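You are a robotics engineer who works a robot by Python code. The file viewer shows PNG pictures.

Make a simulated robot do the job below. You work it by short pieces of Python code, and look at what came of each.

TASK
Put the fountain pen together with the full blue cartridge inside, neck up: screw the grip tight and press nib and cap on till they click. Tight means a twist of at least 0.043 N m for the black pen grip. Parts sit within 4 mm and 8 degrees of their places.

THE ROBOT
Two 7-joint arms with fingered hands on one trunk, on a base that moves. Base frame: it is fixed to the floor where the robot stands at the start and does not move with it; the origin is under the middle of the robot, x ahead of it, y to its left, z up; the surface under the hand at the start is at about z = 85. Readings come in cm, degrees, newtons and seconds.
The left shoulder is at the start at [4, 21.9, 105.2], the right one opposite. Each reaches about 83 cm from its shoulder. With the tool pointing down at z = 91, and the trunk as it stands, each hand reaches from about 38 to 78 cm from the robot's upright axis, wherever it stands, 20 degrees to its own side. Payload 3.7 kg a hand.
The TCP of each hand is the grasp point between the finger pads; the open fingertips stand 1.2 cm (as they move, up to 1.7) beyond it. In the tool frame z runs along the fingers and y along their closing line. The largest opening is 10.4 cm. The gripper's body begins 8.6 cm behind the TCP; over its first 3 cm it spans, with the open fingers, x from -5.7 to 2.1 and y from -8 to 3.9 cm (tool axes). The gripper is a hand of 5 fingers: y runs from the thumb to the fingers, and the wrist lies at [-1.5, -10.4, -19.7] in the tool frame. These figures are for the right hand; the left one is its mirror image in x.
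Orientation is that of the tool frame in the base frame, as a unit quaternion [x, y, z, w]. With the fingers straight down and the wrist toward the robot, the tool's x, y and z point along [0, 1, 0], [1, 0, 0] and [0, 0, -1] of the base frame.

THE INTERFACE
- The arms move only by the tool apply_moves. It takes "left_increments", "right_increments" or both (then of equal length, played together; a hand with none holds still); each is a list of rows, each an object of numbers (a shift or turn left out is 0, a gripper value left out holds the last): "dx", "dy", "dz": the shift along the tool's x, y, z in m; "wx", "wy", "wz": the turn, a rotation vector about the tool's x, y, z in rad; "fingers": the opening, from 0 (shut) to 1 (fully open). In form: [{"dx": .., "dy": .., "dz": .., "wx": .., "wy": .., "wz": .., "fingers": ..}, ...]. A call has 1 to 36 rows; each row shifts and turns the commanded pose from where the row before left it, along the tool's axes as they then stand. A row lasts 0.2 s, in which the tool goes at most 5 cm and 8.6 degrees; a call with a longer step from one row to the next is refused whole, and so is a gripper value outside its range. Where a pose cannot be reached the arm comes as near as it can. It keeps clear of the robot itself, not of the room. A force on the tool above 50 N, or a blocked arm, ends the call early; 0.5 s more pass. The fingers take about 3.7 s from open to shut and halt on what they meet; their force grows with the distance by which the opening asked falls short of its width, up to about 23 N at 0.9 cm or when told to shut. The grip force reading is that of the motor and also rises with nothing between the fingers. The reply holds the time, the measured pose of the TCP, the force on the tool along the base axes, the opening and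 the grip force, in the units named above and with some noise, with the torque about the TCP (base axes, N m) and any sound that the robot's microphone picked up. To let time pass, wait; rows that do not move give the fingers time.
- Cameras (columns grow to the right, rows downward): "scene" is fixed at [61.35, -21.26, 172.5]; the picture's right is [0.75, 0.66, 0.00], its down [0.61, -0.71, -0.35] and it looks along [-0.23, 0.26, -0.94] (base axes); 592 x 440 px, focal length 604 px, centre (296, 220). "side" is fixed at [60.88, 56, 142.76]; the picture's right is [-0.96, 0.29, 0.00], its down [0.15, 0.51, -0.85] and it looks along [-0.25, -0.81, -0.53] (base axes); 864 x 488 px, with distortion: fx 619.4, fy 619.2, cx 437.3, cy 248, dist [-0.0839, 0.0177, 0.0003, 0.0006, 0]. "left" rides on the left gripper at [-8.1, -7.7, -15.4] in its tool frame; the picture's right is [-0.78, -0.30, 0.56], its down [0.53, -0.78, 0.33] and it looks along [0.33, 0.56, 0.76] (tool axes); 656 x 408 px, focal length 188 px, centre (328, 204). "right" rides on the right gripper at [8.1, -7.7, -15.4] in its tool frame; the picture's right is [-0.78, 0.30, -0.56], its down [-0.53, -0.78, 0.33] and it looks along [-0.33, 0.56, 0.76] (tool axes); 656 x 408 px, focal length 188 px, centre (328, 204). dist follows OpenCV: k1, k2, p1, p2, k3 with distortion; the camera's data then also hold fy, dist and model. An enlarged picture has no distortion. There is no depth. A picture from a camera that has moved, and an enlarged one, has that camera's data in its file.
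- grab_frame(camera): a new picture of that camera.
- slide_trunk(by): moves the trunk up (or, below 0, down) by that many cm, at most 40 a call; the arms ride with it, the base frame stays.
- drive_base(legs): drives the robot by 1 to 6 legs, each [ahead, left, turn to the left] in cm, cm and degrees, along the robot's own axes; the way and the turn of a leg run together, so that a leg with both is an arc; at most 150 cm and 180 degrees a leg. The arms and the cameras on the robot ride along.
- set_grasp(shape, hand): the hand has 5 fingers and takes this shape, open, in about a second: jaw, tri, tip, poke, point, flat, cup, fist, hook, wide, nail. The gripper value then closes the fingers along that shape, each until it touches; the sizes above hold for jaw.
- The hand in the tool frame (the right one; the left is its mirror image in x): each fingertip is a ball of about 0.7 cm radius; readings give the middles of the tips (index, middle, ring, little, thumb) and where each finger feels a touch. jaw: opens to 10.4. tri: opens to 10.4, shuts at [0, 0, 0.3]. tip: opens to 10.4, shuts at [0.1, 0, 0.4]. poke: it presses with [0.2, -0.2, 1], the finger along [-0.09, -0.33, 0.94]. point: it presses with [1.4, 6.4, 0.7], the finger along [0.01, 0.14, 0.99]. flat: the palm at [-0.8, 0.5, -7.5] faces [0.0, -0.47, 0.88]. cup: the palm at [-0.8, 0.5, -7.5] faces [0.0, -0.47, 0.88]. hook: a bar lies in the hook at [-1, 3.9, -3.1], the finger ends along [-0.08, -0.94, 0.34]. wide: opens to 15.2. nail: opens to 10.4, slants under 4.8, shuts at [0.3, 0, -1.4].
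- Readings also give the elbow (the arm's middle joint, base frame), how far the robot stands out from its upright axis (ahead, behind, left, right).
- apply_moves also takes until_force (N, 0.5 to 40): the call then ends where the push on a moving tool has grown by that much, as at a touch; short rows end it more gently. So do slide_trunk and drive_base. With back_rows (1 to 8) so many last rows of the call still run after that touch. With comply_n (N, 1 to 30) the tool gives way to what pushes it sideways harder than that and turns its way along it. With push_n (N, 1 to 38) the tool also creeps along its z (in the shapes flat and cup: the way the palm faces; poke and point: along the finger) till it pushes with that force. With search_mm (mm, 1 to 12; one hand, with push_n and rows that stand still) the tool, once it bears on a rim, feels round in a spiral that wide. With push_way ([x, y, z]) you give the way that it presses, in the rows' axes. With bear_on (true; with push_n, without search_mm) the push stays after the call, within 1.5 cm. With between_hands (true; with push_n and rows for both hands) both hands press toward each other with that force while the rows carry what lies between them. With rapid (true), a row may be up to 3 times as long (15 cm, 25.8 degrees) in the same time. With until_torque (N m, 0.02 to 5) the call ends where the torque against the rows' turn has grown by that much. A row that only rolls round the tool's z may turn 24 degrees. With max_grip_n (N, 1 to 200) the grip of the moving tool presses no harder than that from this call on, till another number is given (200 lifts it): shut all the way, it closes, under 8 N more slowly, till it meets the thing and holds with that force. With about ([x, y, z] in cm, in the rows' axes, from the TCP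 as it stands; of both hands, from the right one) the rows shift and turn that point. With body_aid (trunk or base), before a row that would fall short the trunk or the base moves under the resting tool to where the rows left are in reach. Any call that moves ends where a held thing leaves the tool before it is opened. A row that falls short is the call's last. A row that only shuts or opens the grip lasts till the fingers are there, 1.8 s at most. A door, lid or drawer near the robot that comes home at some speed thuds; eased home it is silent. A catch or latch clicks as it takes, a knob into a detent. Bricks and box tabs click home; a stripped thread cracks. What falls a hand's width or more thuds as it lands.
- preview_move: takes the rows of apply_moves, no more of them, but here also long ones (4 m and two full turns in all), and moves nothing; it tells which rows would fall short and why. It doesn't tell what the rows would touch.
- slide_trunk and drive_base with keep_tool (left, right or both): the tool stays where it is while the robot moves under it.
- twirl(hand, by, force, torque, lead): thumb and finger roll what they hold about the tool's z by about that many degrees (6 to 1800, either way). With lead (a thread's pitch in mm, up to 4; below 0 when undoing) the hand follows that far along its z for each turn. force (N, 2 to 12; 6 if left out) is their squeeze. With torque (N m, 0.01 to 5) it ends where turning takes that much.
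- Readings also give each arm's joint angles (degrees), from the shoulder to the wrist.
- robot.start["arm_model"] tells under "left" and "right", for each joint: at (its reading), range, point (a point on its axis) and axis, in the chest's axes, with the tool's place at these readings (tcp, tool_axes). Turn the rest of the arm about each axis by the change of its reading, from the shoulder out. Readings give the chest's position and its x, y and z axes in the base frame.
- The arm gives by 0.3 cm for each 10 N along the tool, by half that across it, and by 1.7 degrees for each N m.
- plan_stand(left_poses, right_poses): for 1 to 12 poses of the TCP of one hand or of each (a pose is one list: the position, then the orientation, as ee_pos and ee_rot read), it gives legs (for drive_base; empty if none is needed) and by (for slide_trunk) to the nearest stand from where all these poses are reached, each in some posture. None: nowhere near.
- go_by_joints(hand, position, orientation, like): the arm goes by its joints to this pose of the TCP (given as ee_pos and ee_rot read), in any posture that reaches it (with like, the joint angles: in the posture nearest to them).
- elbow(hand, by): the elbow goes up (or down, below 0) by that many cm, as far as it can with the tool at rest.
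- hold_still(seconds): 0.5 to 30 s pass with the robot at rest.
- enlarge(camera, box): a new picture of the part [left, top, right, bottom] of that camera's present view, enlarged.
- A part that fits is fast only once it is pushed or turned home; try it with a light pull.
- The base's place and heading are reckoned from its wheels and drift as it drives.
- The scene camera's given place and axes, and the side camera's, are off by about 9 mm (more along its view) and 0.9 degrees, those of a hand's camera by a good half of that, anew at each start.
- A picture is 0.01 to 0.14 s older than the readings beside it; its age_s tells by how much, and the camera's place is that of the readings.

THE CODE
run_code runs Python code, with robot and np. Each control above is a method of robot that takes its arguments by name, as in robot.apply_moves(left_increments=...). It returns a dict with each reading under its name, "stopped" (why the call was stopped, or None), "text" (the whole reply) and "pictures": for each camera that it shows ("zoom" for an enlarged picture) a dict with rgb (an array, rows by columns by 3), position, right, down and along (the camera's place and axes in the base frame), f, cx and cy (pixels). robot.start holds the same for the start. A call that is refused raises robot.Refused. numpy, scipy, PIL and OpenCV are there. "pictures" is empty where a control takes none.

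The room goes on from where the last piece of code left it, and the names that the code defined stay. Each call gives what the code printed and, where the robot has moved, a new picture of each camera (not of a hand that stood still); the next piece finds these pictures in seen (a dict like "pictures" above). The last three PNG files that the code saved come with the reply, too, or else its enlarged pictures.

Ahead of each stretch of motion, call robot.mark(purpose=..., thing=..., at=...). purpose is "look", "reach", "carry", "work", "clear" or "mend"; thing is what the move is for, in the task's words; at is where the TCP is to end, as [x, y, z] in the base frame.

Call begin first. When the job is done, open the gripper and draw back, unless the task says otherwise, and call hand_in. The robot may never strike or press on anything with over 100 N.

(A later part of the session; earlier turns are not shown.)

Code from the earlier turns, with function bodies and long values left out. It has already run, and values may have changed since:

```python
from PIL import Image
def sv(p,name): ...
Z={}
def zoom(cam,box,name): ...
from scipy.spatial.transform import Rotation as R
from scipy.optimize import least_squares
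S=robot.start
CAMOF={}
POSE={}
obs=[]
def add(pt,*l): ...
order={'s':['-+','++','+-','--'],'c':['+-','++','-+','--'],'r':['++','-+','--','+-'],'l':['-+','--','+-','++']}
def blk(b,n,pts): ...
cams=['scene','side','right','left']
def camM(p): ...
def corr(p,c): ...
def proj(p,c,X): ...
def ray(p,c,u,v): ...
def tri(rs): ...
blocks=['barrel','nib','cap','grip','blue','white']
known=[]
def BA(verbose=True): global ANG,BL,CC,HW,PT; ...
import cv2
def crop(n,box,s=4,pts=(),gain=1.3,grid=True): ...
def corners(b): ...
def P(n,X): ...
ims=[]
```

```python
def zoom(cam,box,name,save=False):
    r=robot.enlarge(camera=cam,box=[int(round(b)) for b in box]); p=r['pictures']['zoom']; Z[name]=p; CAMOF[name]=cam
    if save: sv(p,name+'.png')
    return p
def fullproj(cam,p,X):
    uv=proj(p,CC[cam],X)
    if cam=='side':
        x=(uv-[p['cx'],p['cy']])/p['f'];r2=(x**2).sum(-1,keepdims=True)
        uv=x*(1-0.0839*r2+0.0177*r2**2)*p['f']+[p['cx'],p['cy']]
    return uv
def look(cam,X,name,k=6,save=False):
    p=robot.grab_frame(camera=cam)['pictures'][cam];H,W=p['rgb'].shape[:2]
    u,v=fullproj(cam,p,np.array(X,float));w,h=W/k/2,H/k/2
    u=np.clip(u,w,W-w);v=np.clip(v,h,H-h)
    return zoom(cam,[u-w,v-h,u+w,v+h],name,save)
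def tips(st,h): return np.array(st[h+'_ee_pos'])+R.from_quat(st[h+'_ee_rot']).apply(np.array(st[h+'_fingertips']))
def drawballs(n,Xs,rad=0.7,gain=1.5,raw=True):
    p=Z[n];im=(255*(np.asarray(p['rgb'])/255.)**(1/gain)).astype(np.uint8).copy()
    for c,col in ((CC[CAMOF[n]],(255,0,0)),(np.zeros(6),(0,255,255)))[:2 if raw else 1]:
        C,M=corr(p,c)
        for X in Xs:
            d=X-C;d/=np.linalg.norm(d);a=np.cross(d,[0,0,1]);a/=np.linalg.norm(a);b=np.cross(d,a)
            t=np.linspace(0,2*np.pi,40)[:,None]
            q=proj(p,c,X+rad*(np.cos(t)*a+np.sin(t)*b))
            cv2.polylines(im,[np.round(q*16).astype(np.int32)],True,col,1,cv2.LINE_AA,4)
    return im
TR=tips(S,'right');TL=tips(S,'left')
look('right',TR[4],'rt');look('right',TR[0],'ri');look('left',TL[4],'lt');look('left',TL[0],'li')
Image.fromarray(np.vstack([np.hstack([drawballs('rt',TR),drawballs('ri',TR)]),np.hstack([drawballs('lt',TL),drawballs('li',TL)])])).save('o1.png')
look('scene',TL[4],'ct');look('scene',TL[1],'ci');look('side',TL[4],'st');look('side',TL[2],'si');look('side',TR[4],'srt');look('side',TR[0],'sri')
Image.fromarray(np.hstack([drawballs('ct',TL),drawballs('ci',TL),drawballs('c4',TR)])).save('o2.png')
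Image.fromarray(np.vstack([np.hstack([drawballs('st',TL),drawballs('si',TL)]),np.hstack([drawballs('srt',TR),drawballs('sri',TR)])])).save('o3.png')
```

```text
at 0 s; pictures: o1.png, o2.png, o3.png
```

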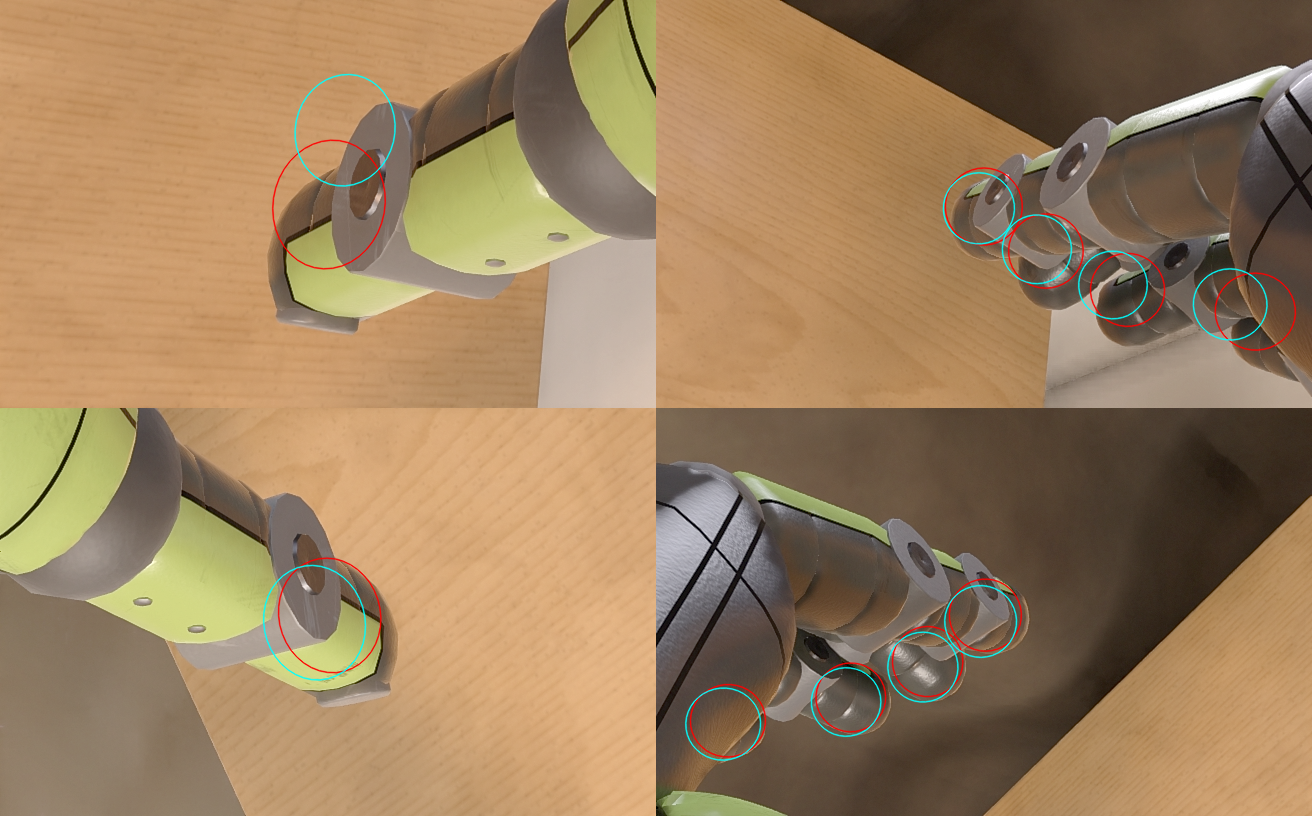

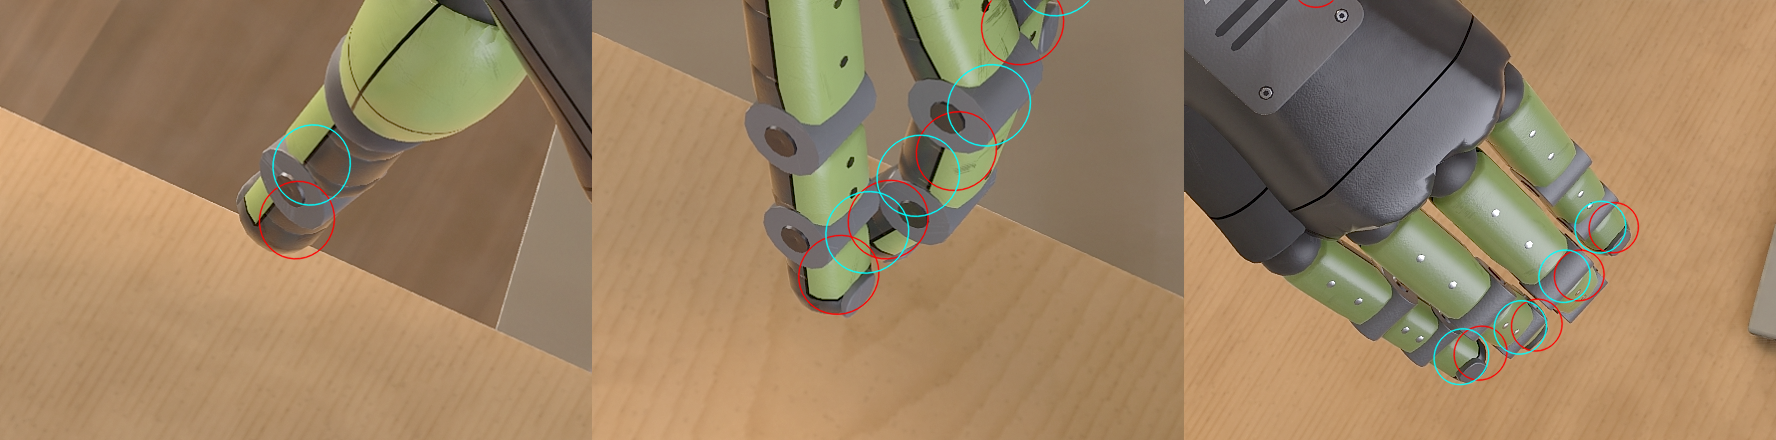

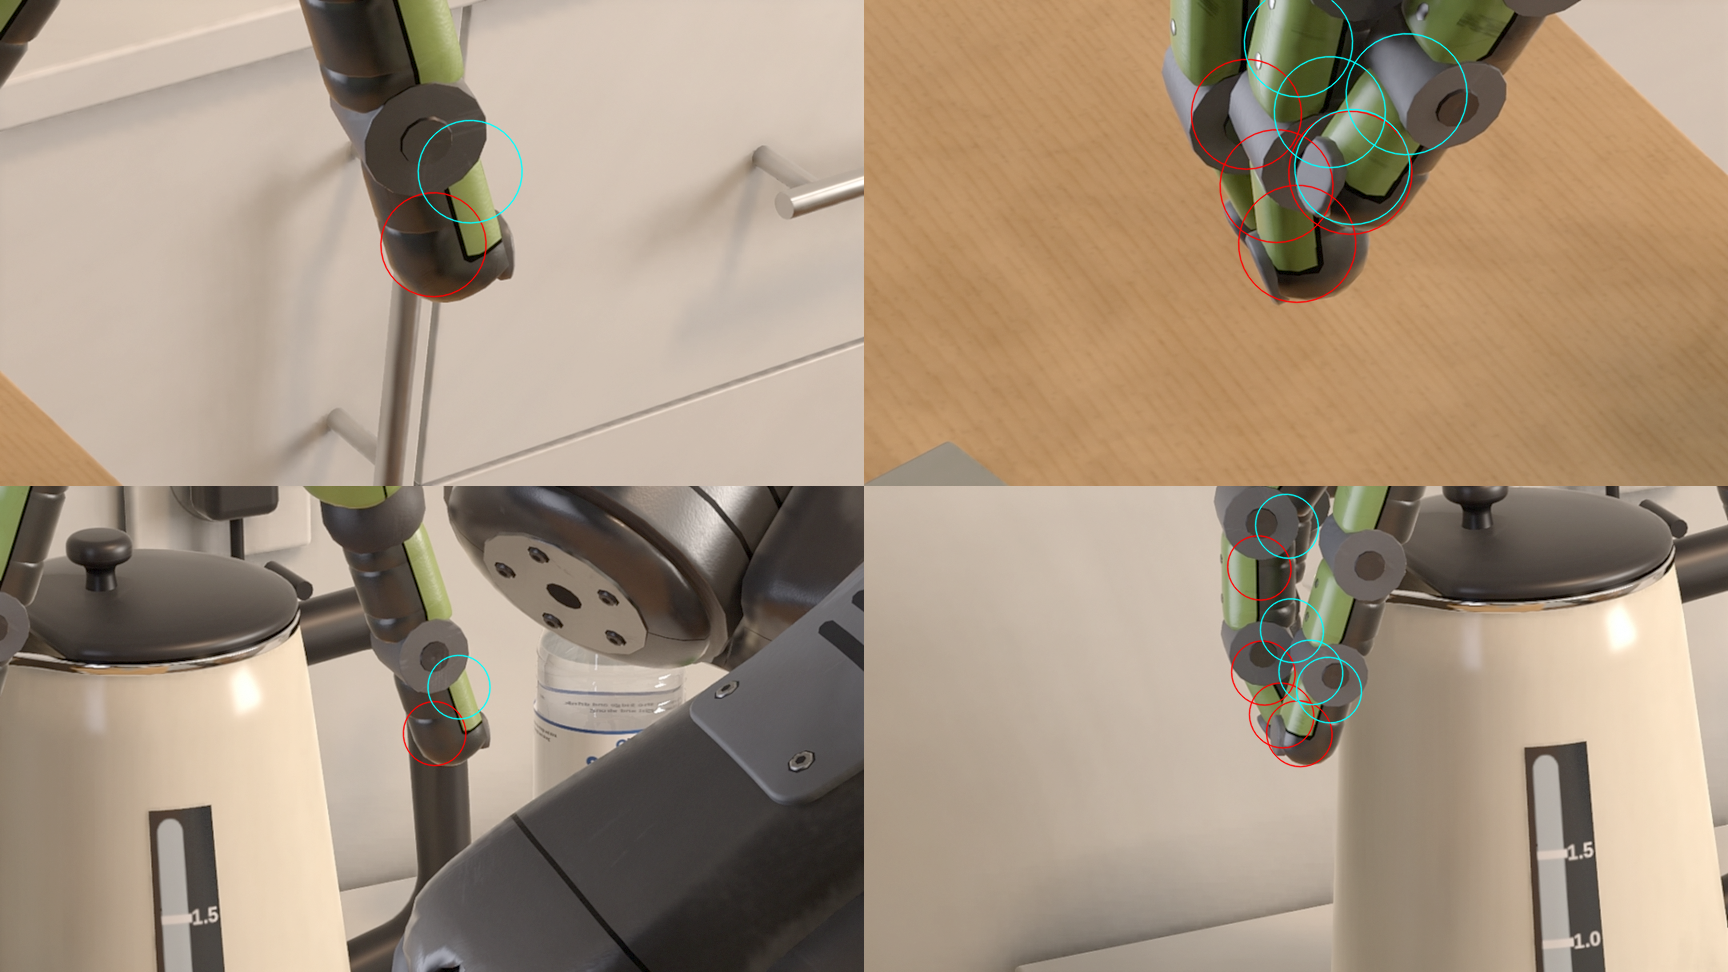

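```python
known+= [(TR[4],'rt',325,238,8),(TR[0],'ri',333,220,5),(TR[1],'ri',402,272,5),(TR[2],'ri',478,308,5),(TR[3],'ri',613,338,8),
(TL[4],'lt',346,216,8),(TL[0],'li',337,210,5),(TL[1],'li',273,255,5),(TL[2],'li',199,293,5),
(TL[4],'ct',283,213,8),(TL[0],'ci',237,275,6),(TL[4],'st',437,249,7),(TL[2],'si',446,241,7),(TL[3],'si',486,167,7),(TR[4],'srt',445,247,5),(TR[0],'sri',439,247,5),(TR[0],'c4',420,228,5)]
for i,o in enumerate(obs):
    if o[:2]==('barrel:--','c3'): obs[i]=('barrel:--','c3',79.5,362)
    if o[:2]==('barrel:-+','c3'): obs[i]=('barrel:-+','c3',185.5,388.5)
    if o[:2]==('cap:-+','c2'): obs[i]=('cap:-+','c2',318,284)
    if o[:2]==('cap:--','c2'): obs[i]=('cap:--','c2',211,256)
import inspect
def BA():
    global CC,PT,BL,ANG,HW,GG
    free=sorted({o[0] for o in obs if ':' not in o[0]})
    x0=[np.concatenate([CC[c] for c in cams])]
    for f in free: x0.append(tri([ray(Z[n],CC[CAMOF[n]],u,v) for p,n,u,v in obs if p==f])[0])
    for b in blocks: x0.append(BL[b])
    x0.append([ANG,HW])
    key=lambda n: tuple(np.round(Z[n]['position'],0))
    groups=sorted({key(n) for _,n,_,_ in obs if CAMOF[n] in('left','right')})
    x0.append(np.zeros(6*len(groups))); x0=np.concatenate(x0)
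    def unpack(x):
        cc={c:x[6*i:6*i+6] for i,c in enumerate(cams)};k=24
        pt={f:x[k+3*i:k+3*i+3] for i,f in enumerate(free)};k+=3*len(free)
        bl={f:x[k+3*i:k+3*i+3] for i,f in enumerate(blocks)};k+=18
        return cc,pt,bl,x[k],x[k+1],x[k+2:].reshape(-1,6)
    names=sorted({o[1] for o in obs}); ob={n:[o for o in obs if o[1]==n] for n in names}; flat=[o for n in names for o in ob[n]]
    def res(x):
        cc,pt,bl,a,hw,g=unpack(x);r=[]
        u=np.array([np.cos(a),np.sin(a),0]);v=np.array([np.sin(a),-np.cos(a),0])
        for n in names:
            Xs=[]
            for p,_,uu,vv in ob[n]:
                if ':' in p:
                    b,k=p.split(':');Xs.append(bl[b]+hw*(u*(1 if k[0]=='+' else -1)+v*(1 if k[1]=='+' else -1)))
                else: Xs.append(pt[p])
            c=cc[CAMOF[n]]
            if CAMOF[n] in('left','right'): c=c+g[groups.index(key(n))]
            r.extend(((proj(Z[n],c,np.array(Xs))-np.array([o[2:] for o in ob[n]]))/1.0).ravel())
        for X,n,uu,vv,s in known: r.extend((proj(Z[n],cc[CAMOF[n]],X)-[uu,vv])/s)
        for c in cams:
            s=1 if c in('scene','side') else .6
            r.extend(cc[c]/(s*np.array([.5,.5,1.5,.52,.52,.52])))
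        r.extend((g/np.array([.04,.04,.04,.08,.08,.08])).ravel())
        return np.array(r)
    s=least_squares(res,x0,loss='soft_l1',f_scale=2)
    CC,PT,BL,ANG,HW,g=unpack(s.x); GG=dict(zip(groups,g))
    cov=np.linalg.inv(s.jac.T@s.jac);sd=unpack(np.sqrt(np.diag(cov)))
    r=res(s.x)[:2*len(obs)].reshape(-1,2)
    print('rms',np.sqrt((r**2).mean()),'ang',np.degrees(ANG),'hw',HW)
    for o,e in zip(flat,r):
        if np.abs(e).max()>2.5: print('  outlier',o,e)
    print('known',[(n,np.round(proj(Z[n],CC[CAMOF[n]],X)-[uu,vv]).tolist()) for X,n,uu,vv,s_ in known])
    for c in cams: print(c,CC[c],sd[0][c])
    for f in free: print(f,PT[f],sd[1][f])
    for f in blocks: print('blk',f,BL[f])
BA()
def hit(n,u,v,z):
    C,d=ray(Z[n],CC[CAMOF[n]],u,v); return C+d*(z-C[2])/d[2]
def zat(n,u,v,xy):
    C,d=ray(Z[n],CC[CAMOF[n]],u,v); t=np.dot(np.array(xy[:2])-C[:2],d[:2])/np.dot(d[:2],d[:2]); return C+t*d
def scale(n,X):
    C,M=corr(Z[n],CC[CAMOF[n]]); return ((X-C)@M[2])/Z[n]['f']
print('mat z',zat('s4',434,448,corners('barrel')[3]),zat('s2',453,451,corners('blue')[3]))
print('barrel dia',68*scale('s4',PT['barrel_top']),'neck',52*scale('s4',PT['barrel_top']),'bore',39*scale('s4',PT['barrel_top']))
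print('shoulder',zat('s4',428,103,PT['barrel_top']))
print('grip dia',53*scale('s3',PT['grip_top']),'bore',34*scale('s3',PT['grip_top']),'flange',68*scale('s3',PT['grip_top']))
print('cap dia',73*scale('s3',PT['cap_top']),'nib dia',30*scale('s3',PT['nib_top']),'nib shoulder',zat('s3',511,345,BL['nib']))
print('cart dia',31*scale('s2',PT['blue_top']),zat('s2',451,201,PT['blue_top']))
```

```text
rms 0.7642983861248498 ang 116.75064608450072 hw 1.5757231653876917
known [('rt', [10.0, -3.0]), ('ri', [1.0, 5.0]), ('ri', [-6.0, -3.0]), ('ri', [0.0, -0.0]), ('ri', [-6.0, -7.0]), ('lt', [-7.0, 1.0]), ('li', [-1.0, -1.0]), ('li', [4.0, 1.0]), ('li', [1.0, -1.0]), ('ct', [5.0, 4.0]), ('ci', [1.0, -1.0]), ('st', [4.0, -5.0]), ('si', [-6.0, 1.0]), ('si', [7.0, 4.0]), ('srt', [-3.0, -2.0]), ('sri', [4.0, -2.0]), ('c4', [-2.0, 0.0])]
scene [ 0.096  0.036 -1.617 -0.406 -0.061 -0.078] [0.215 0.24  0.175 0.188 0.166 0.107]
side [ 0.537 -0.59   0.745 -0.394  0.023  0.49 ] [0.121 0.131 0.221 0.132 0.115 0.138]
right [-0.195 -0.376  1.827 -0.069 -0.198  0.339] [0.073 0.077 0.082 0.17  0.16  0.133]
left [-0.274 -0.049  0.258  0.31  -0.084 -0.481] [0.076 0.081 0.096 0.174 0.159 0.133]
barrel_top [50.205 -4.185 94.765] [0.067 0.06  0.112]
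blue_top [52.196  7.423 92.829] [0.073 0.064 0.121]
cap_top [59.924 -8.008 92.114] [0.087 0.071 0.131]
grip_top [ 61.577 -11.347  89.554] [0.096 0.08  0.147]
nib_top [58.07  -4.693 89.548] [0.088 0.071 0.14 ]
white_top [54.221  3.406 92.818] [0.075 0.062 0.121]
blk barrel [50.184 -4.199 89.175]
blk nib [58.203 -4.638 86.674]
blk cap [59.903 -8.033 86.769]
blk grip [ 61.558 -11.321  86.965]
blk blue [52.165  7.412 88.013]
blk white [54.186  3.398 87.989]
mat z [50.873 -2.081 86.331] [52.862  9.528 86.308]
barrel dia 1.3918061182847277 neck 1.0643223257471446 bore 0.7982417443103585
shoulder [50.215 -4.187 93.869]
grip dia 1.10203562132249 bore 0.7069662476408426 flange 1.4139324952816852
cap dia 1.4501082621346153 nib dia 0.589046527427486 nib shoulder [58.213 -4.638 87.67 ]
cart dia 0.7097970018056695 [52.208  7.421 92.2  ]
at 0 s; pictures: none, as the robot has not moved
```

```python
ST=dict(S)
def upd(r,show=None):
    global ST
    ST={**ST,**{k:v for k,v in r.items() if k!='pictures'}}
    if show:
        other='left' if show=='right' else 'right' if show=='left' else '~'
        print('\n'.join(l for l in r['text'].split('\n') if not l.startswith((other,'chest','stands','trunk','robot x'))))
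    return r
R0=R.from_matrix(np.array([[0,1,0],[1,0,0],[0,0,-1]]).T)
def down(yaw,roll=0,pitch=0): return R.from_euler('z',yaw,degrees=True)*R.from_euler('x',roll,degrees=True)*R.from_euler('y',pitch,degrees=True)*R0
def pose(h): return np.array(ST[h+'_ee_pos'],float),R.from_quat(ST[h+'_ee_rot'])
def rows_of(p0,r0,ps,rs,fs=None):
    rows=[]
    for i,(p,r) in enumerate(zip(ps,rs)):
        d=r0.inv().apply(np.array(p)-p0)/100;w=(r0.inv()*r).as_rotvec()
        row=dict(dx=float(d[0]),dy=float(d[1]),dz=float(d[2]),wx=float(w[0]),wy=float(w[1]),wz=float(w[2]))
        if fs is not None and fs[i] is not None: row['fingers']=float(fs[i])
        rows.append(row);p0=np.array(p,float);r0=r
    return rows
def prev(h,wps):
    p0,r0=pose(h); r=robot.preview_move(**{h+'_increments':rows_of(p0,r0,[w[0] for w in wps],[w[1] for w in wps])}); print(r['text']); return r
robot.mark(purpose='reach',thing='full blue cartridge',at=[52.2,7.4,91.8])
r=upd(robot.set_grasp(shape='tip',hand='left'),'left')
for yaw in (-20,-40):
    prev('left',[([52.2,7.4,97],down(yaw)),([52.2,7.4,91.8],down(yaw)),([52.2,7.4,101.5],down(yaw)),([50.2,-4.2,101.5],down(yaw)),([50.2,-4.2,96],down(yaw)),([50.2,2,97],down(0,-60)),([50.2,-4.2,91.5],down(0,-65))])
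prev('right',[([61.6,-11.3,95],down(27)),([61.6,-11.3,89],down(27)),([61.6,-11.3,98],down(27)),([50.2,-4.2,99],down(60)),([50.2,-4.2,96],down(60)),([50.2,-4.2,106],down(40))])
```

```text
t: 0.9
left_ee_pos: [45.98, 16.8, 117.57]
left_ee_rot: [0.707, 0.707, -0.001, -0.001]
left_force: [-0.1, 0.5, 0.0]
left_moment: [0.03, 0.0, -0.03]
left_opening: 10.31
left_finger_force: 0.0
left_shape: tip
left_fingertips: [[-0.14, 5.83, 0.24], [0.84, -0.43, -4.36], [2.49, -0.87, -4.99], [3.61, -0.89, -5.51], [-0.03, -5.89, 0.19]]
left_joint angles: [113.5, 34.1, -57.1, 92.5, 78.9, -115.3, 52.7]
left_elbow: [28.39, 38.31, 116.81]
every row is in reach
left fingertips at the last pose, as now bent (base frame): [[56.0, -4.5, 91.6], [49.8, 0.1, 92.6], [49.4, 1.4, 91.4], [49.3, 2.3, 90.7], [44.3, -4.4, 91.5]]
every row is in reach
left fingertips at the last pose, as now bent (base frame): [[56.0, -4.5, 91.6], [49.8, 0.1, 92.6], [49.4, 1.4, 91.4], [49.3, 2.3, 90.7], [44.3, -4.4, 91.5]]
right hand would fall short: row 4, 5 (row 4: joint 7 at its end (1 is at the shoulder); short by 3.8 cm and 9.0 degrees; another posture of the arm reaches the last pose; with body_aid the robot looks for a place from which the rows are in reach)
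right fingertips at the last pose, as now bent (base frame): [[54.0, 0.0, 105.9], [55.2, -1.2, 105.8], [56.3, -2.5, 106.2], [57.1, -3.8, 108.1], [45.4, -8.0, 106.0]]
at 1 s; pictures: scene, side
```

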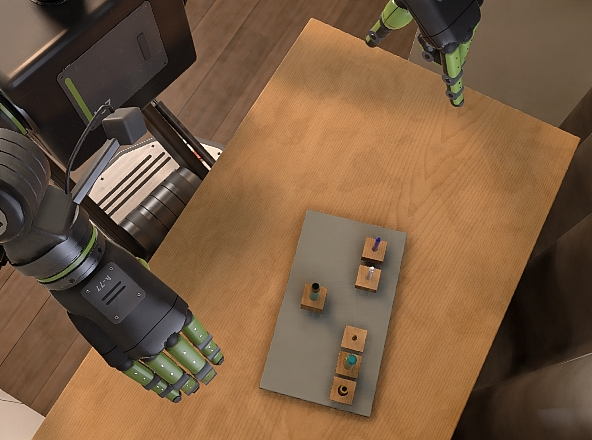

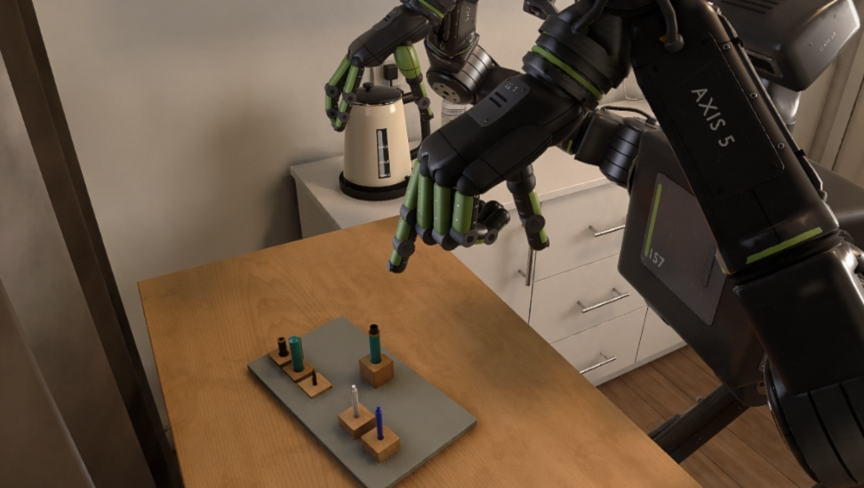

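```python
from scipy.spatial.transform import Slerp
CMD={h:(np.array(S[h+'_ee_pos'],float),R.from_quat(S[h+'_ee_rot'])) for h in('left','right')}
def ease(t): return 0.5-0.5*np.cos(np.pi*t)
def smooth_path(pts,blend):
    pts=[np.array(p,float) for p in pts];out=[pts[0]]
    for i in range(1,len(pts)-1):
        a,b,c=pts[i-1:i+2];la,lc=np.linalg.norm(a-b),np.linalg.norm(c-b)
        bl=blend[i-1] if hasattr(blend,'__len__') else blend
        pa=b+(a-b)*min(bl/la,0.5 if i>1 else 1);pc=b+(c-b)*min(bl/lc,0.5 if i<len(pts)-2 else 1)
        for t in np.linspace(0,1,15): out.append((1-t)**2*pa+2*t*(1-t)*b+t*t*pc)
    out.append(pts[-1]);out=np.array(out)
    s=np.r_[0,np.cumsum(np.linalg.norm(np.diff(out,axis=0),axis=1)+1e-9)]
    return out,s/s[-1]
def plan(h,pts,rot=None,n=10,f=None,blend=3,rwin=(0,1),fstart=0,start=None):
    p0,r0=start or CMD[h]
    if np.ndim(pts)==1: pts=[pts]
    rot=r0 if rot is None else rot
    path,s=smooth_path([p0]+list(pts),blend)
    ts=ease(np.arange(1,n+1)/n)
    ps=np.stack([np.interp(ts,s,path[:,k]) for k in range(3)],1)
    sl=Slerp([0,1],R.concatenate([r0,rot]))
    rs=[sl(float(np.clip((t-rwin[0])/(rwin[1]-rwin[0]),0,1))) for t in ts]
    fs=None if f is None else [f if i>=fstart else None for i in range(n)]
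    return rows_of(p0,r0,ps,rs,fs),(ps[-1],rot)
def run(plans,show=True,**kw):
    n=max(len(p[0]) for p in plans.values())
    a={h+'_increments':p[0]+[{'dx':0.0}]*(n-len(p[0])) for h,p in plans.items()}
    r=upd(robot.apply_moves(**a,**kw),(list(plans)[0] if len(plans)==1 else 'both') if show else None)
    for h,p in plans.items():
        if r['stopped'] or 'push_n' in kw or 'comply_n' in kw: CMD[h]=(pose(h)[0],p[1][1])
        else: CMD[h]=p[1]
        print(h,'meas-cmd',pose(h)[0]-p[1][0],np.degrees((pose(h)[1]*p[1][1].inv()).as_rotvec()))
    return r
def go(h,pts,rot=None,n=10,f=None,blend=3,rwin=(0,1),fstart=0,**kw):
    return run({h:plan(h,pts,rot,n,f,blend,rwin,fstart)},**kw)
RL=down(-30)
blue=(PT['blue_top']+BL['blue'])/2
off=RL.apply([-0.08,0,0])
tgt=np.array([blue[0]-off[0],blue[1]-off[1],94.8])
r=go('left',[tgt+[0,0,6],tgt],RL,n=16,f=0.24,blend=5,rwin=(0,0.85))
look('left',PT['blue_top'],'l4',4,True);look('side',PT['blue_top'],'s6',6,True);look('left',PT['barrel_top']-[0,0,3],'l5',4,True)
```

```text
t: 5.2
left_ee_pos: [52.09, 7.51, 94.86]
left_ee_rot: [0.865, 0.501, -0.002, 0.001]
left_force: [-0.7, 0.9, 0.3]
left_moment: [0.01, 0.0, -0.02]
left_opening: 2.59
left_finger_force: 0.0
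left_shape: tip
left_fingertips: [[-0.08, 1.93, 0.45], [0.9, -0.42, -4.67], [2.5, -0.61, -5.44], [3.63, -0.83, -6.2], [-0.02, -2.11, 0.34]]
left_joint angles: [91.2, 36.1, -73.7, 102.0, 72.8, -76.3, 36.5]
left_elbow: [30.7, 39.18, 106.37]
left joints allow a turn about the tool's z of: [120.0, -150.0]
left meas-cmd [-0.13   0.023  0.06 ] [-0.214  0.141  0.158]
at 5 s; pictures: scene, left, side, l4.png, s6.png, l5.png
```

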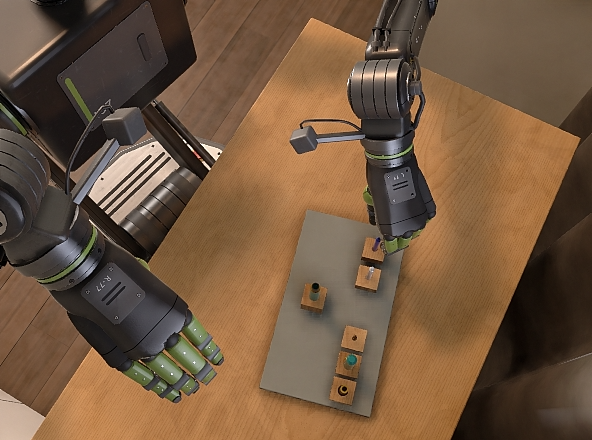

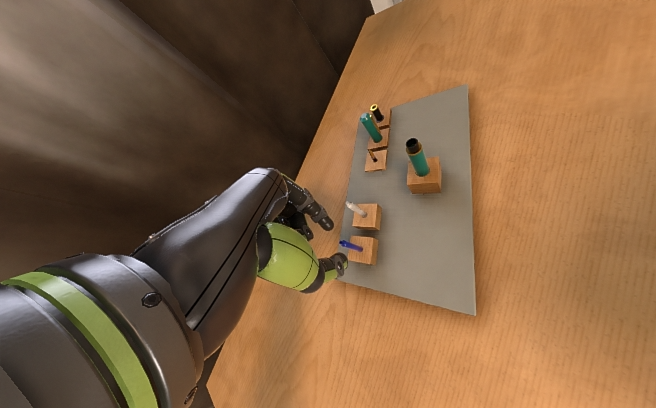

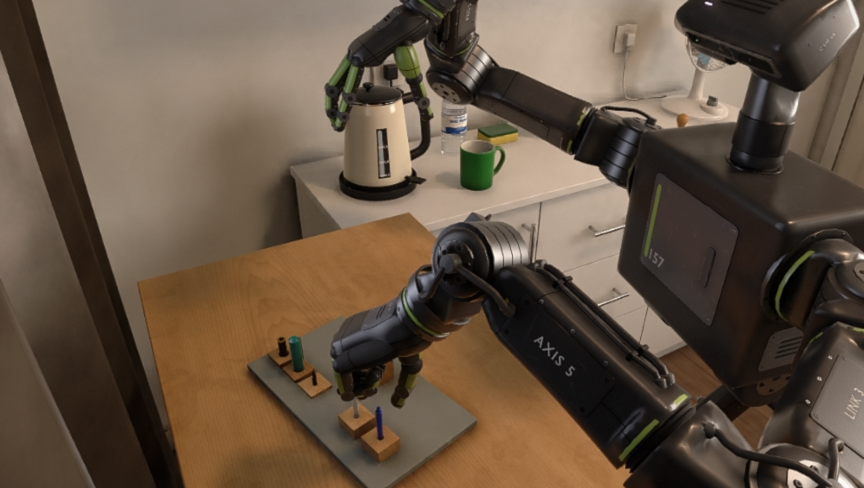

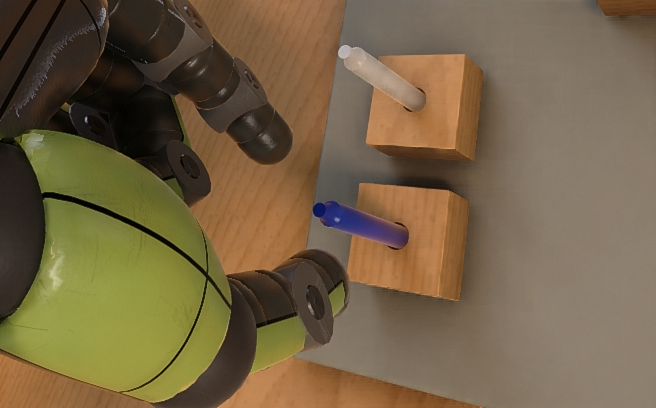

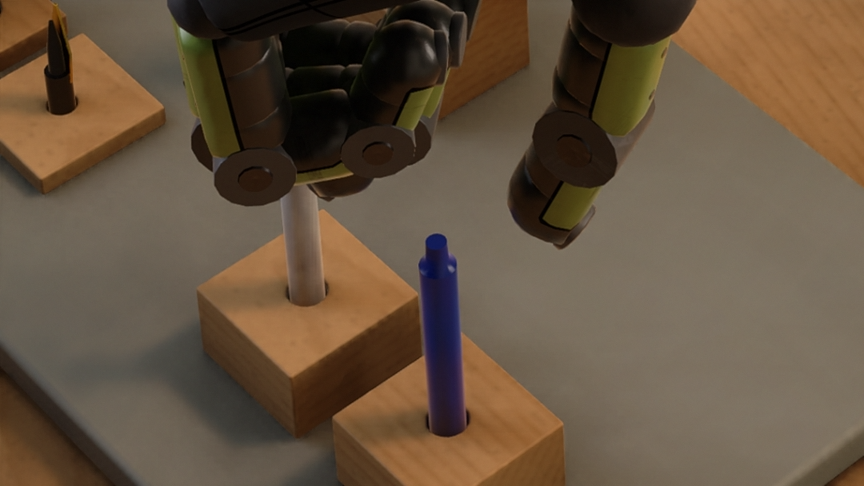

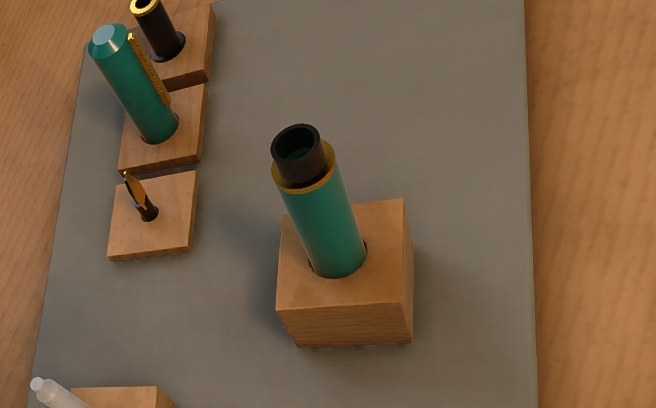

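```python
print(P('l4',PT['blue_top']),P('l4',PT['white_top']),P('l5',PT['barrel_top']),P('l5',PT['cap_top']))
add('blue_top',('l4',319,210));add('white_top',('l4',345,52));add('barrel_top',('l5',295.5,143.5));add('cap_top',('l5',104,35));add('nib_top',('l5',124,172))
blk('blue','l4',[(360,183),(448,189),(440,297),(345,281)]);blk('white','l4',[(378,55),(465,54),(456,149),(366,144)])
blk('barrel','l5',[(281,215),(403,198),(404,301),(275,309)]);blk('nib','l5',[(116,185),(196,170),(189,248),(107,257)])
TL=tips(ST,'left')
known+=[(TL[0],'l4',266,137,3),(TL[4],'s6',545,205,5)]
BA()
look('right',TL[[0,4]].mean(0),'r4',6);look('left',PT['nib_top']-[0,0,1.3],'l6',10);look('side',PT['nib_top']-[0,0,1.3],'s7',12);look('scene',PT['nib_top'],'c5',12)
Image.fromarray(np.hstack([drawballs('l4',TL[[0,4]],raw=False),drawballs('r4',TL[[0,4]],raw=False)])).save('o1.png')
def G(n,g=1.6): return (255*(np.asarray(Z[n]['rgb'])/255.)**(1/g)).astype(np.uint8)
def hs(*ims):
    H=max(i.shape[0] for i in ims); return np.hstack([np.pad(i,((0,H-i.shape[0]),(0,0),(0,0))) for i in ims])
Image.fromarray(hs(G('l6'),G('s7')[:,200:700],G('c5'))).save('o2.png')
print(TL[[0,4]])
```

```text
[329.728 203.047] [353.494  45.194] [305.018 134.922] [109.435  28.988]
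rms 0.8052262563592919 ang 116.78514495601695 hw 1.5705389937753946
known [('rt', [11.0, -1.0]), ('ri', [2.0, 6.0]), ('ri', [-4.0, -2.0]), ('ri', [2.0, 1.0]), ('ri', [-4.0, -7.0]), ('lt', [-13.0, 5.0]), ('li', [-5.0, 3.0]), ('li', [1.0, 4.0]), ('li', [-2.0, 2.0]), ('ct', [4.0, 5.0]), ('ci', [2.0, 0.0]), ('st', [7.0, -3.0]), ('si', [-8.0, 4.0]), ('si', [6.0, 6.0]), ('srt', [-2.0, -2.0]), ('sri', [3.0, -3.0]), ('c4', [-4.0, 2.0]), ('l4', [10.0, -3.0]), ('s6', [4.0, -3.0])]
scene [ 0.024  0.295 -1.412 -0.663 -0.151 -0.046] [0.2   0.23  0.147 0.17  0.146 0.102]
side [ 0.547 -0.594  0.992 -0.423  0.033  0.566] [0.116 0.121 0.158 0.111 0.104 0.111]
right [-0.163 -0.369  1.843 -0.134 -0.041  0.23 ] [0.071 0.074 0.081 0.155 0.146 0.122]
left [-0.168 -0.112  0.226  0.301  0.009 -0.456] [0.06  0.061 0.068 0.136 0.123 0.121]
barrel_top [50.178 -4.082 94.91 ] [0.05  0.05  0.073]
blue_top [52.159  7.493 93.03 ] [0.052 0.052 0.078]
cap_top [59.85  -7.884 92.263] [0.062 0.059 0.086]
grip_top [ 61.494 -11.196  89.725] [0.069 0.066 0.096]
nib_top [58.003 -4.569 89.737] [0.062 0.058 0.09 ]
white_top [54.172  3.489 92.997] [0.053 0.051 0.078]
blk barrel [50.154 -4.079 89.377]
blk nib [58.128 -4.506 86.88 ]
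blk cap [59.822 -7.886 86.97 ]
blk grip [ 61.469 -11.159  87.157]
blk blue [52.122  7.492 88.254]
blk white [54.134  3.493 88.213]
[[53.723  6.479 94.41 ]
 [50.249  8.541 94.521]]
at 5 s; pictures: o1.png, o2.png
```

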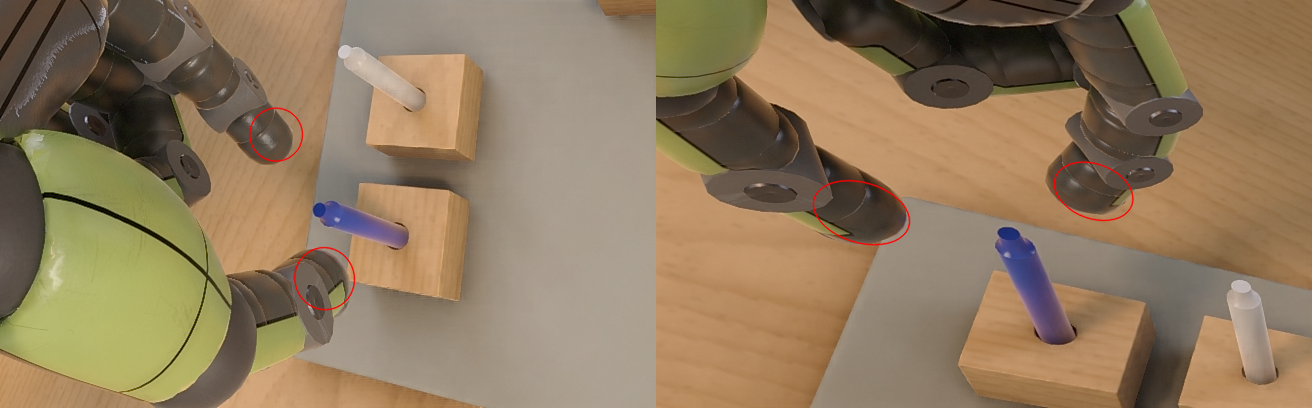

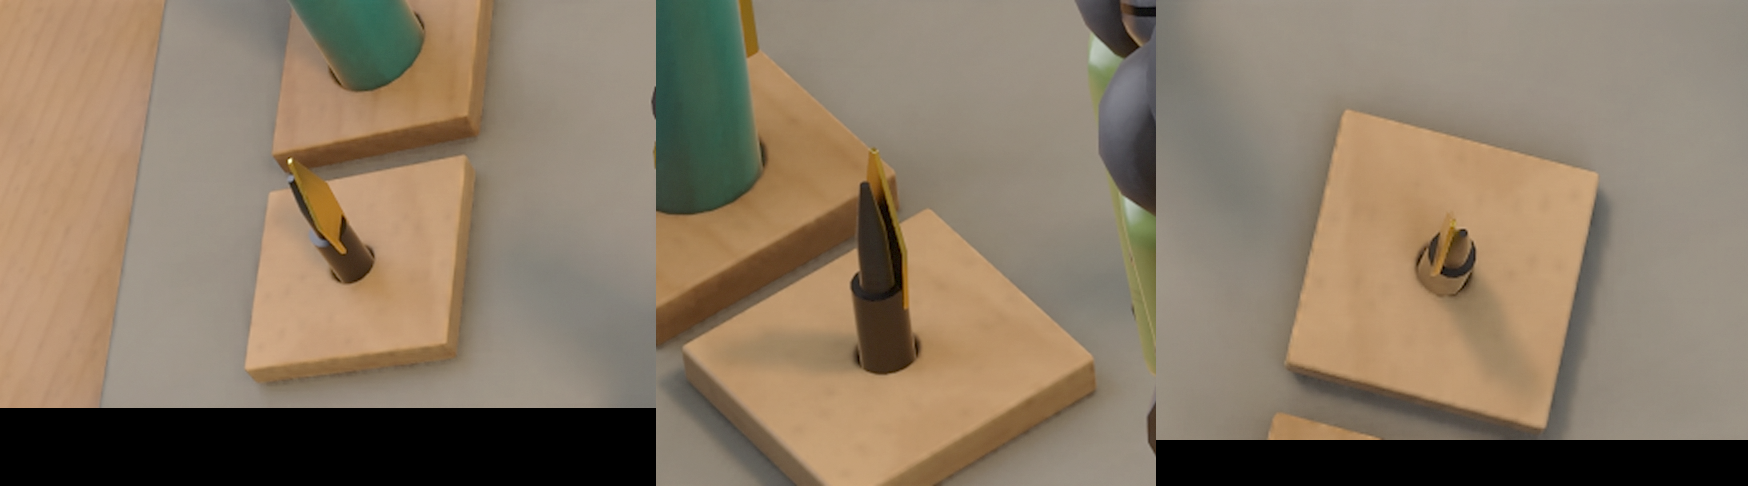

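```python
def cc_of(n):
    c=CC[CAMOF[n]]; k=tuple(np.round(Z[n]['position'],0))
    return c+GG.get(k,0) if CAMOF[n] in('left','right') else c
def T(*l): return tri([ray(Z[n],cc_of(n),u,v) for n,u,v in l])
print(T(('l4',266,137),('r4',430,184),('s6',341,164)),TL[0])
print(T(('l4',319,280),('r4',203,211),('s6',545,205)),TL[4])
print(T(('l4',319,210),('r4',353,233),('s6',436,241)))
look('left',TL[[0,4]].mean(0),'l7',6);look('scene',TL[[0,4]].mean(0),'c6',8)
Image.fromarray(hs(drawballs('l7',TL[[0,4]],raw=False),drawballs('c6',TL[[0,4]],raw=False))).save('o1.png')
Image.fromarray(drawballs('s6',TL,raw=False)).save('o2.png')
print(Z['l7']['position'],pose('left')[1].inv().apply(Z['l7']['position']-pose('left')[0]), R.from_quat(S['left_ee_rot']).inv().apply(Z['l2']['position']-S['left_ee_pos']), CMD['left'][1].inv().apply(Z['l7']['position']-CMD['left'][0]))
print(camM(Z['l7'])@pose('left')[1].as_matrix());print(camM(Z['l2'])@R.from_quat(S['left_ee_rot']).as_matrix());print(GG)
```

```text
(array([53.711,  6.597, 94.603]), [0.064, 0.03, 0.039]) [53.723  6.479 94.41 ]
(array([50.293,  8.582, 94.512]), [0.039, 0.065, 0.038]) [50.249  8.541 94.521]
(array([52.165,  7.493, 93.04 ]), [0.008, 0.014, 0.009])
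[ 41.55   4.47 110.45] [ -7.951  -7.634 -15.553] [ -8.19   -7.594 -15.469] [ -7.948  -7.732 -15.65 ]
[[-0.774 -0.296  0.559]
 [ 0.536 -0.777  0.33 ]
 [ 0.337  0.555  0.761]]
[[-0.776 -0.294  0.559]
 [ 0.534 -0.777  0.334]
 [ 0.336  0.558  0.759]]
{(np.float64(37.0), np.float64(-13.0), np.float64(131.0)): array([-0.017, -0.006, -0.004, -0.008,  0.008,  0.001]), (np.float64(38.0), np.float64(9.0), np.float64(133.0)): array([-0.055,  0.027, -0.002,  0.06 ,  0.06 , -0.117]), (np.float64(42.0), np.float64(4.0), np.float64(110.0)): array([ 0.055, -0.055,  0.004, -0.071, -0.061,  0.081])}
at 5 s; pictures: o1.png, o2.png
```

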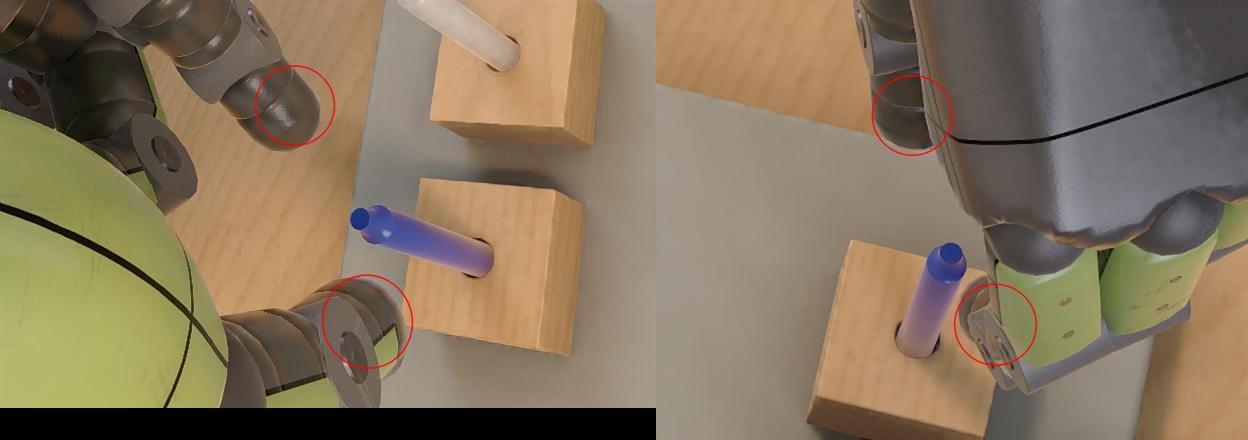

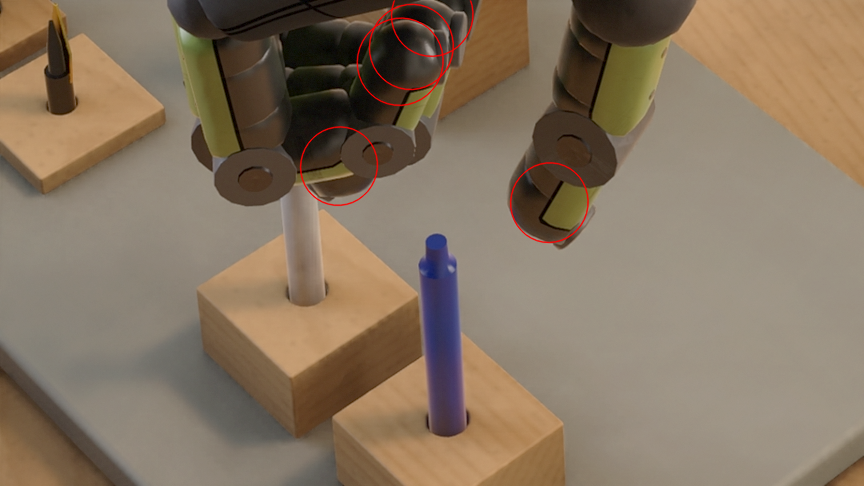

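```python
tgt=CMD['left'][0]+RL.apply([0.02,0.12,0])+[0,0,-2.7]
r=go('left',tgt,n=5,f=0.15,show=False)
r=upd(robot.apply_moves(left_increments=[{'fingers':0.0}],max_grip_n=5),'left')
look('left',PT['blue_top']-[0,0,1.5],'l8',5,True);look('right',PT['blue_top']-[0,0,1.5],'r5',6,True)
```

```text
left meas-cmd [-0.004 -0.084  0.   ] [-0.057  0.099  0.257]
t: 7.8
left_ee_pos: [52.33, 7.33, 92.14]
left_ee_rot: [0.865, 0.502, -0.001, 0.001]
left_force: [1.1, -0.3, -1.6]
left_mean force: [-0.07, 0.02, 0.14]
left_moment: [0.0, -0.02, -0.01]
left_opening: 0.4
left_finger_force: 4.8
left_shape: tip
left_fingertips: [[-0.09, 0.99, 0.38], [0.85, -0.32, -5.26], [2.48, -0.71, -5.99], [3.55, -0.73, -6.64], [-0.01, -0.78, 0.28]]
left_touch: [[-0.11, 0.5, 0.41], -, -, -, [0.08, -0.21, 0.21]]
left_joint angles: [88.2, 36.5, -74.8, 103.0, 69.8, -74.0, 37.3]
left_elbow: [30.72, 39.08, 105.14]
left joints allow a turn about the tool's z of: [120.0, -160.0]
at 8 s; pictures: scene, left, side, l8.png, r5.png
```

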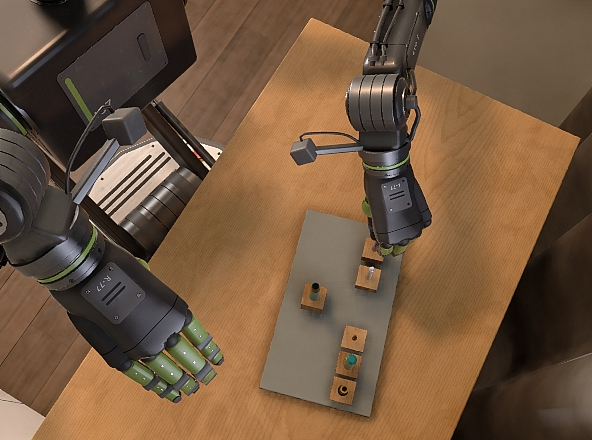

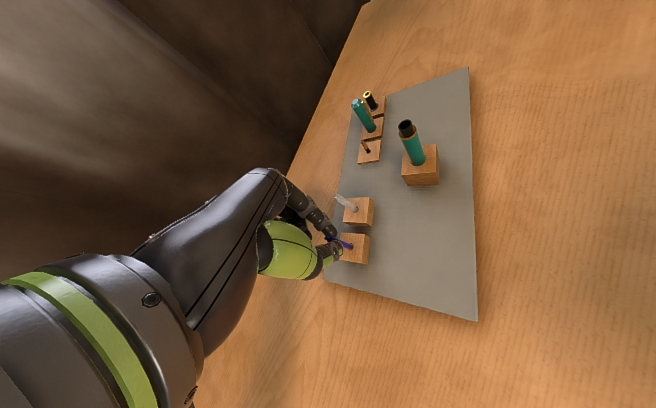

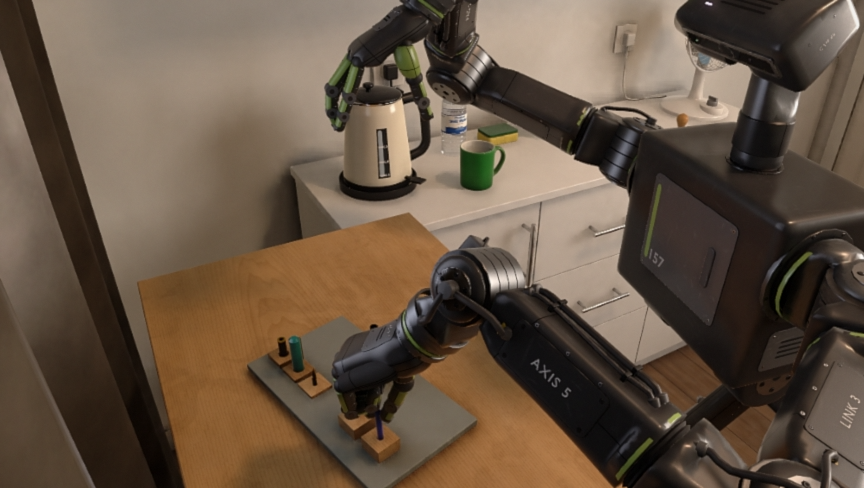

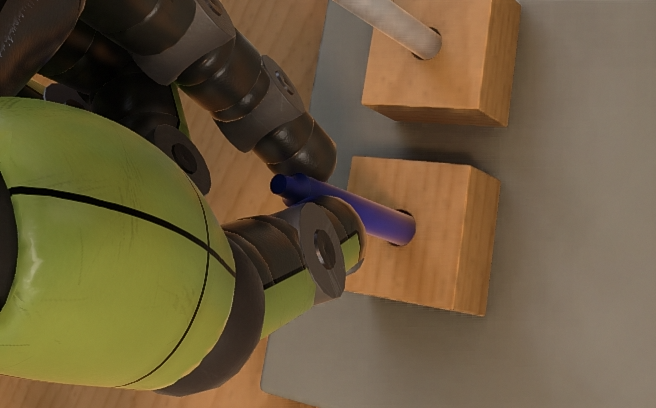

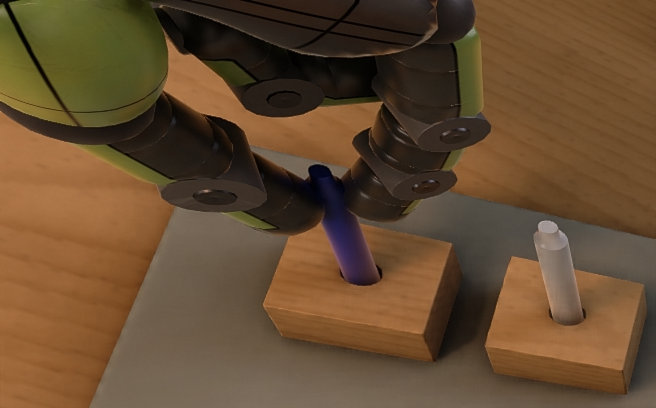

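```python
p0=CMD['left'][0].copy(); d=PT['barrel_top']-PT['blue_top']
tgt=np.array([p0[0]+d[0],p0[1]+d[1],101.7])
robot.mark(purpose='carry',thing='full blue cartridge',at=[float(tgt[0]),float(tgt[1]),96.3])
r=go('left',[[p0[0],p0[1],102.4],tgt+[0,0,0]],n=16,blend=6)
X=PT['barrel_top']+[0,0,3.5]
look('left',X,'l9',5,True);look('right',X,'r6',5,True);look('side',X-[0,0,1.5],'s8',6,True)
```

```text
t: 12.0
left_ee_pos: [50.35, -4.09, 101.84]
left_ee_rot: [0.865, 0.502, -0.001, 0.001]
left_force: [0.5, -0.3, -0.8]
left_moment: [0.01, -0.02, -0.01]
left_opening: 0.33
left_finger_force: 4.7
left_shape: tip
left_fingertips: [[-0.09, 0.91, 0.38], [0.79, -0.18, -5.71], [2.6, -0.66, -6.44], [3.65, -0.56, -6.94], [-0.01, -0.78, 0.28]]
left_touch: [[0.03, 0.49, 0.41], -, -, -, [0.1, -0.16, 0.35]]
left_joint angles: [100.6, 16.2, -72.5, 91.1, 74.2, -84.1, 45.3]
left_elbow: [34.43, 28.84, 111.46]
left joints allow a turn about the tool's z of: [100.0, -110.0]
left meas-cmd [-0.003  0.041  0.14 ] [-0.157  0.042  0.257]
at 12 s; pictures: scene, left, side, l9.png, r6.png, s8.png
```

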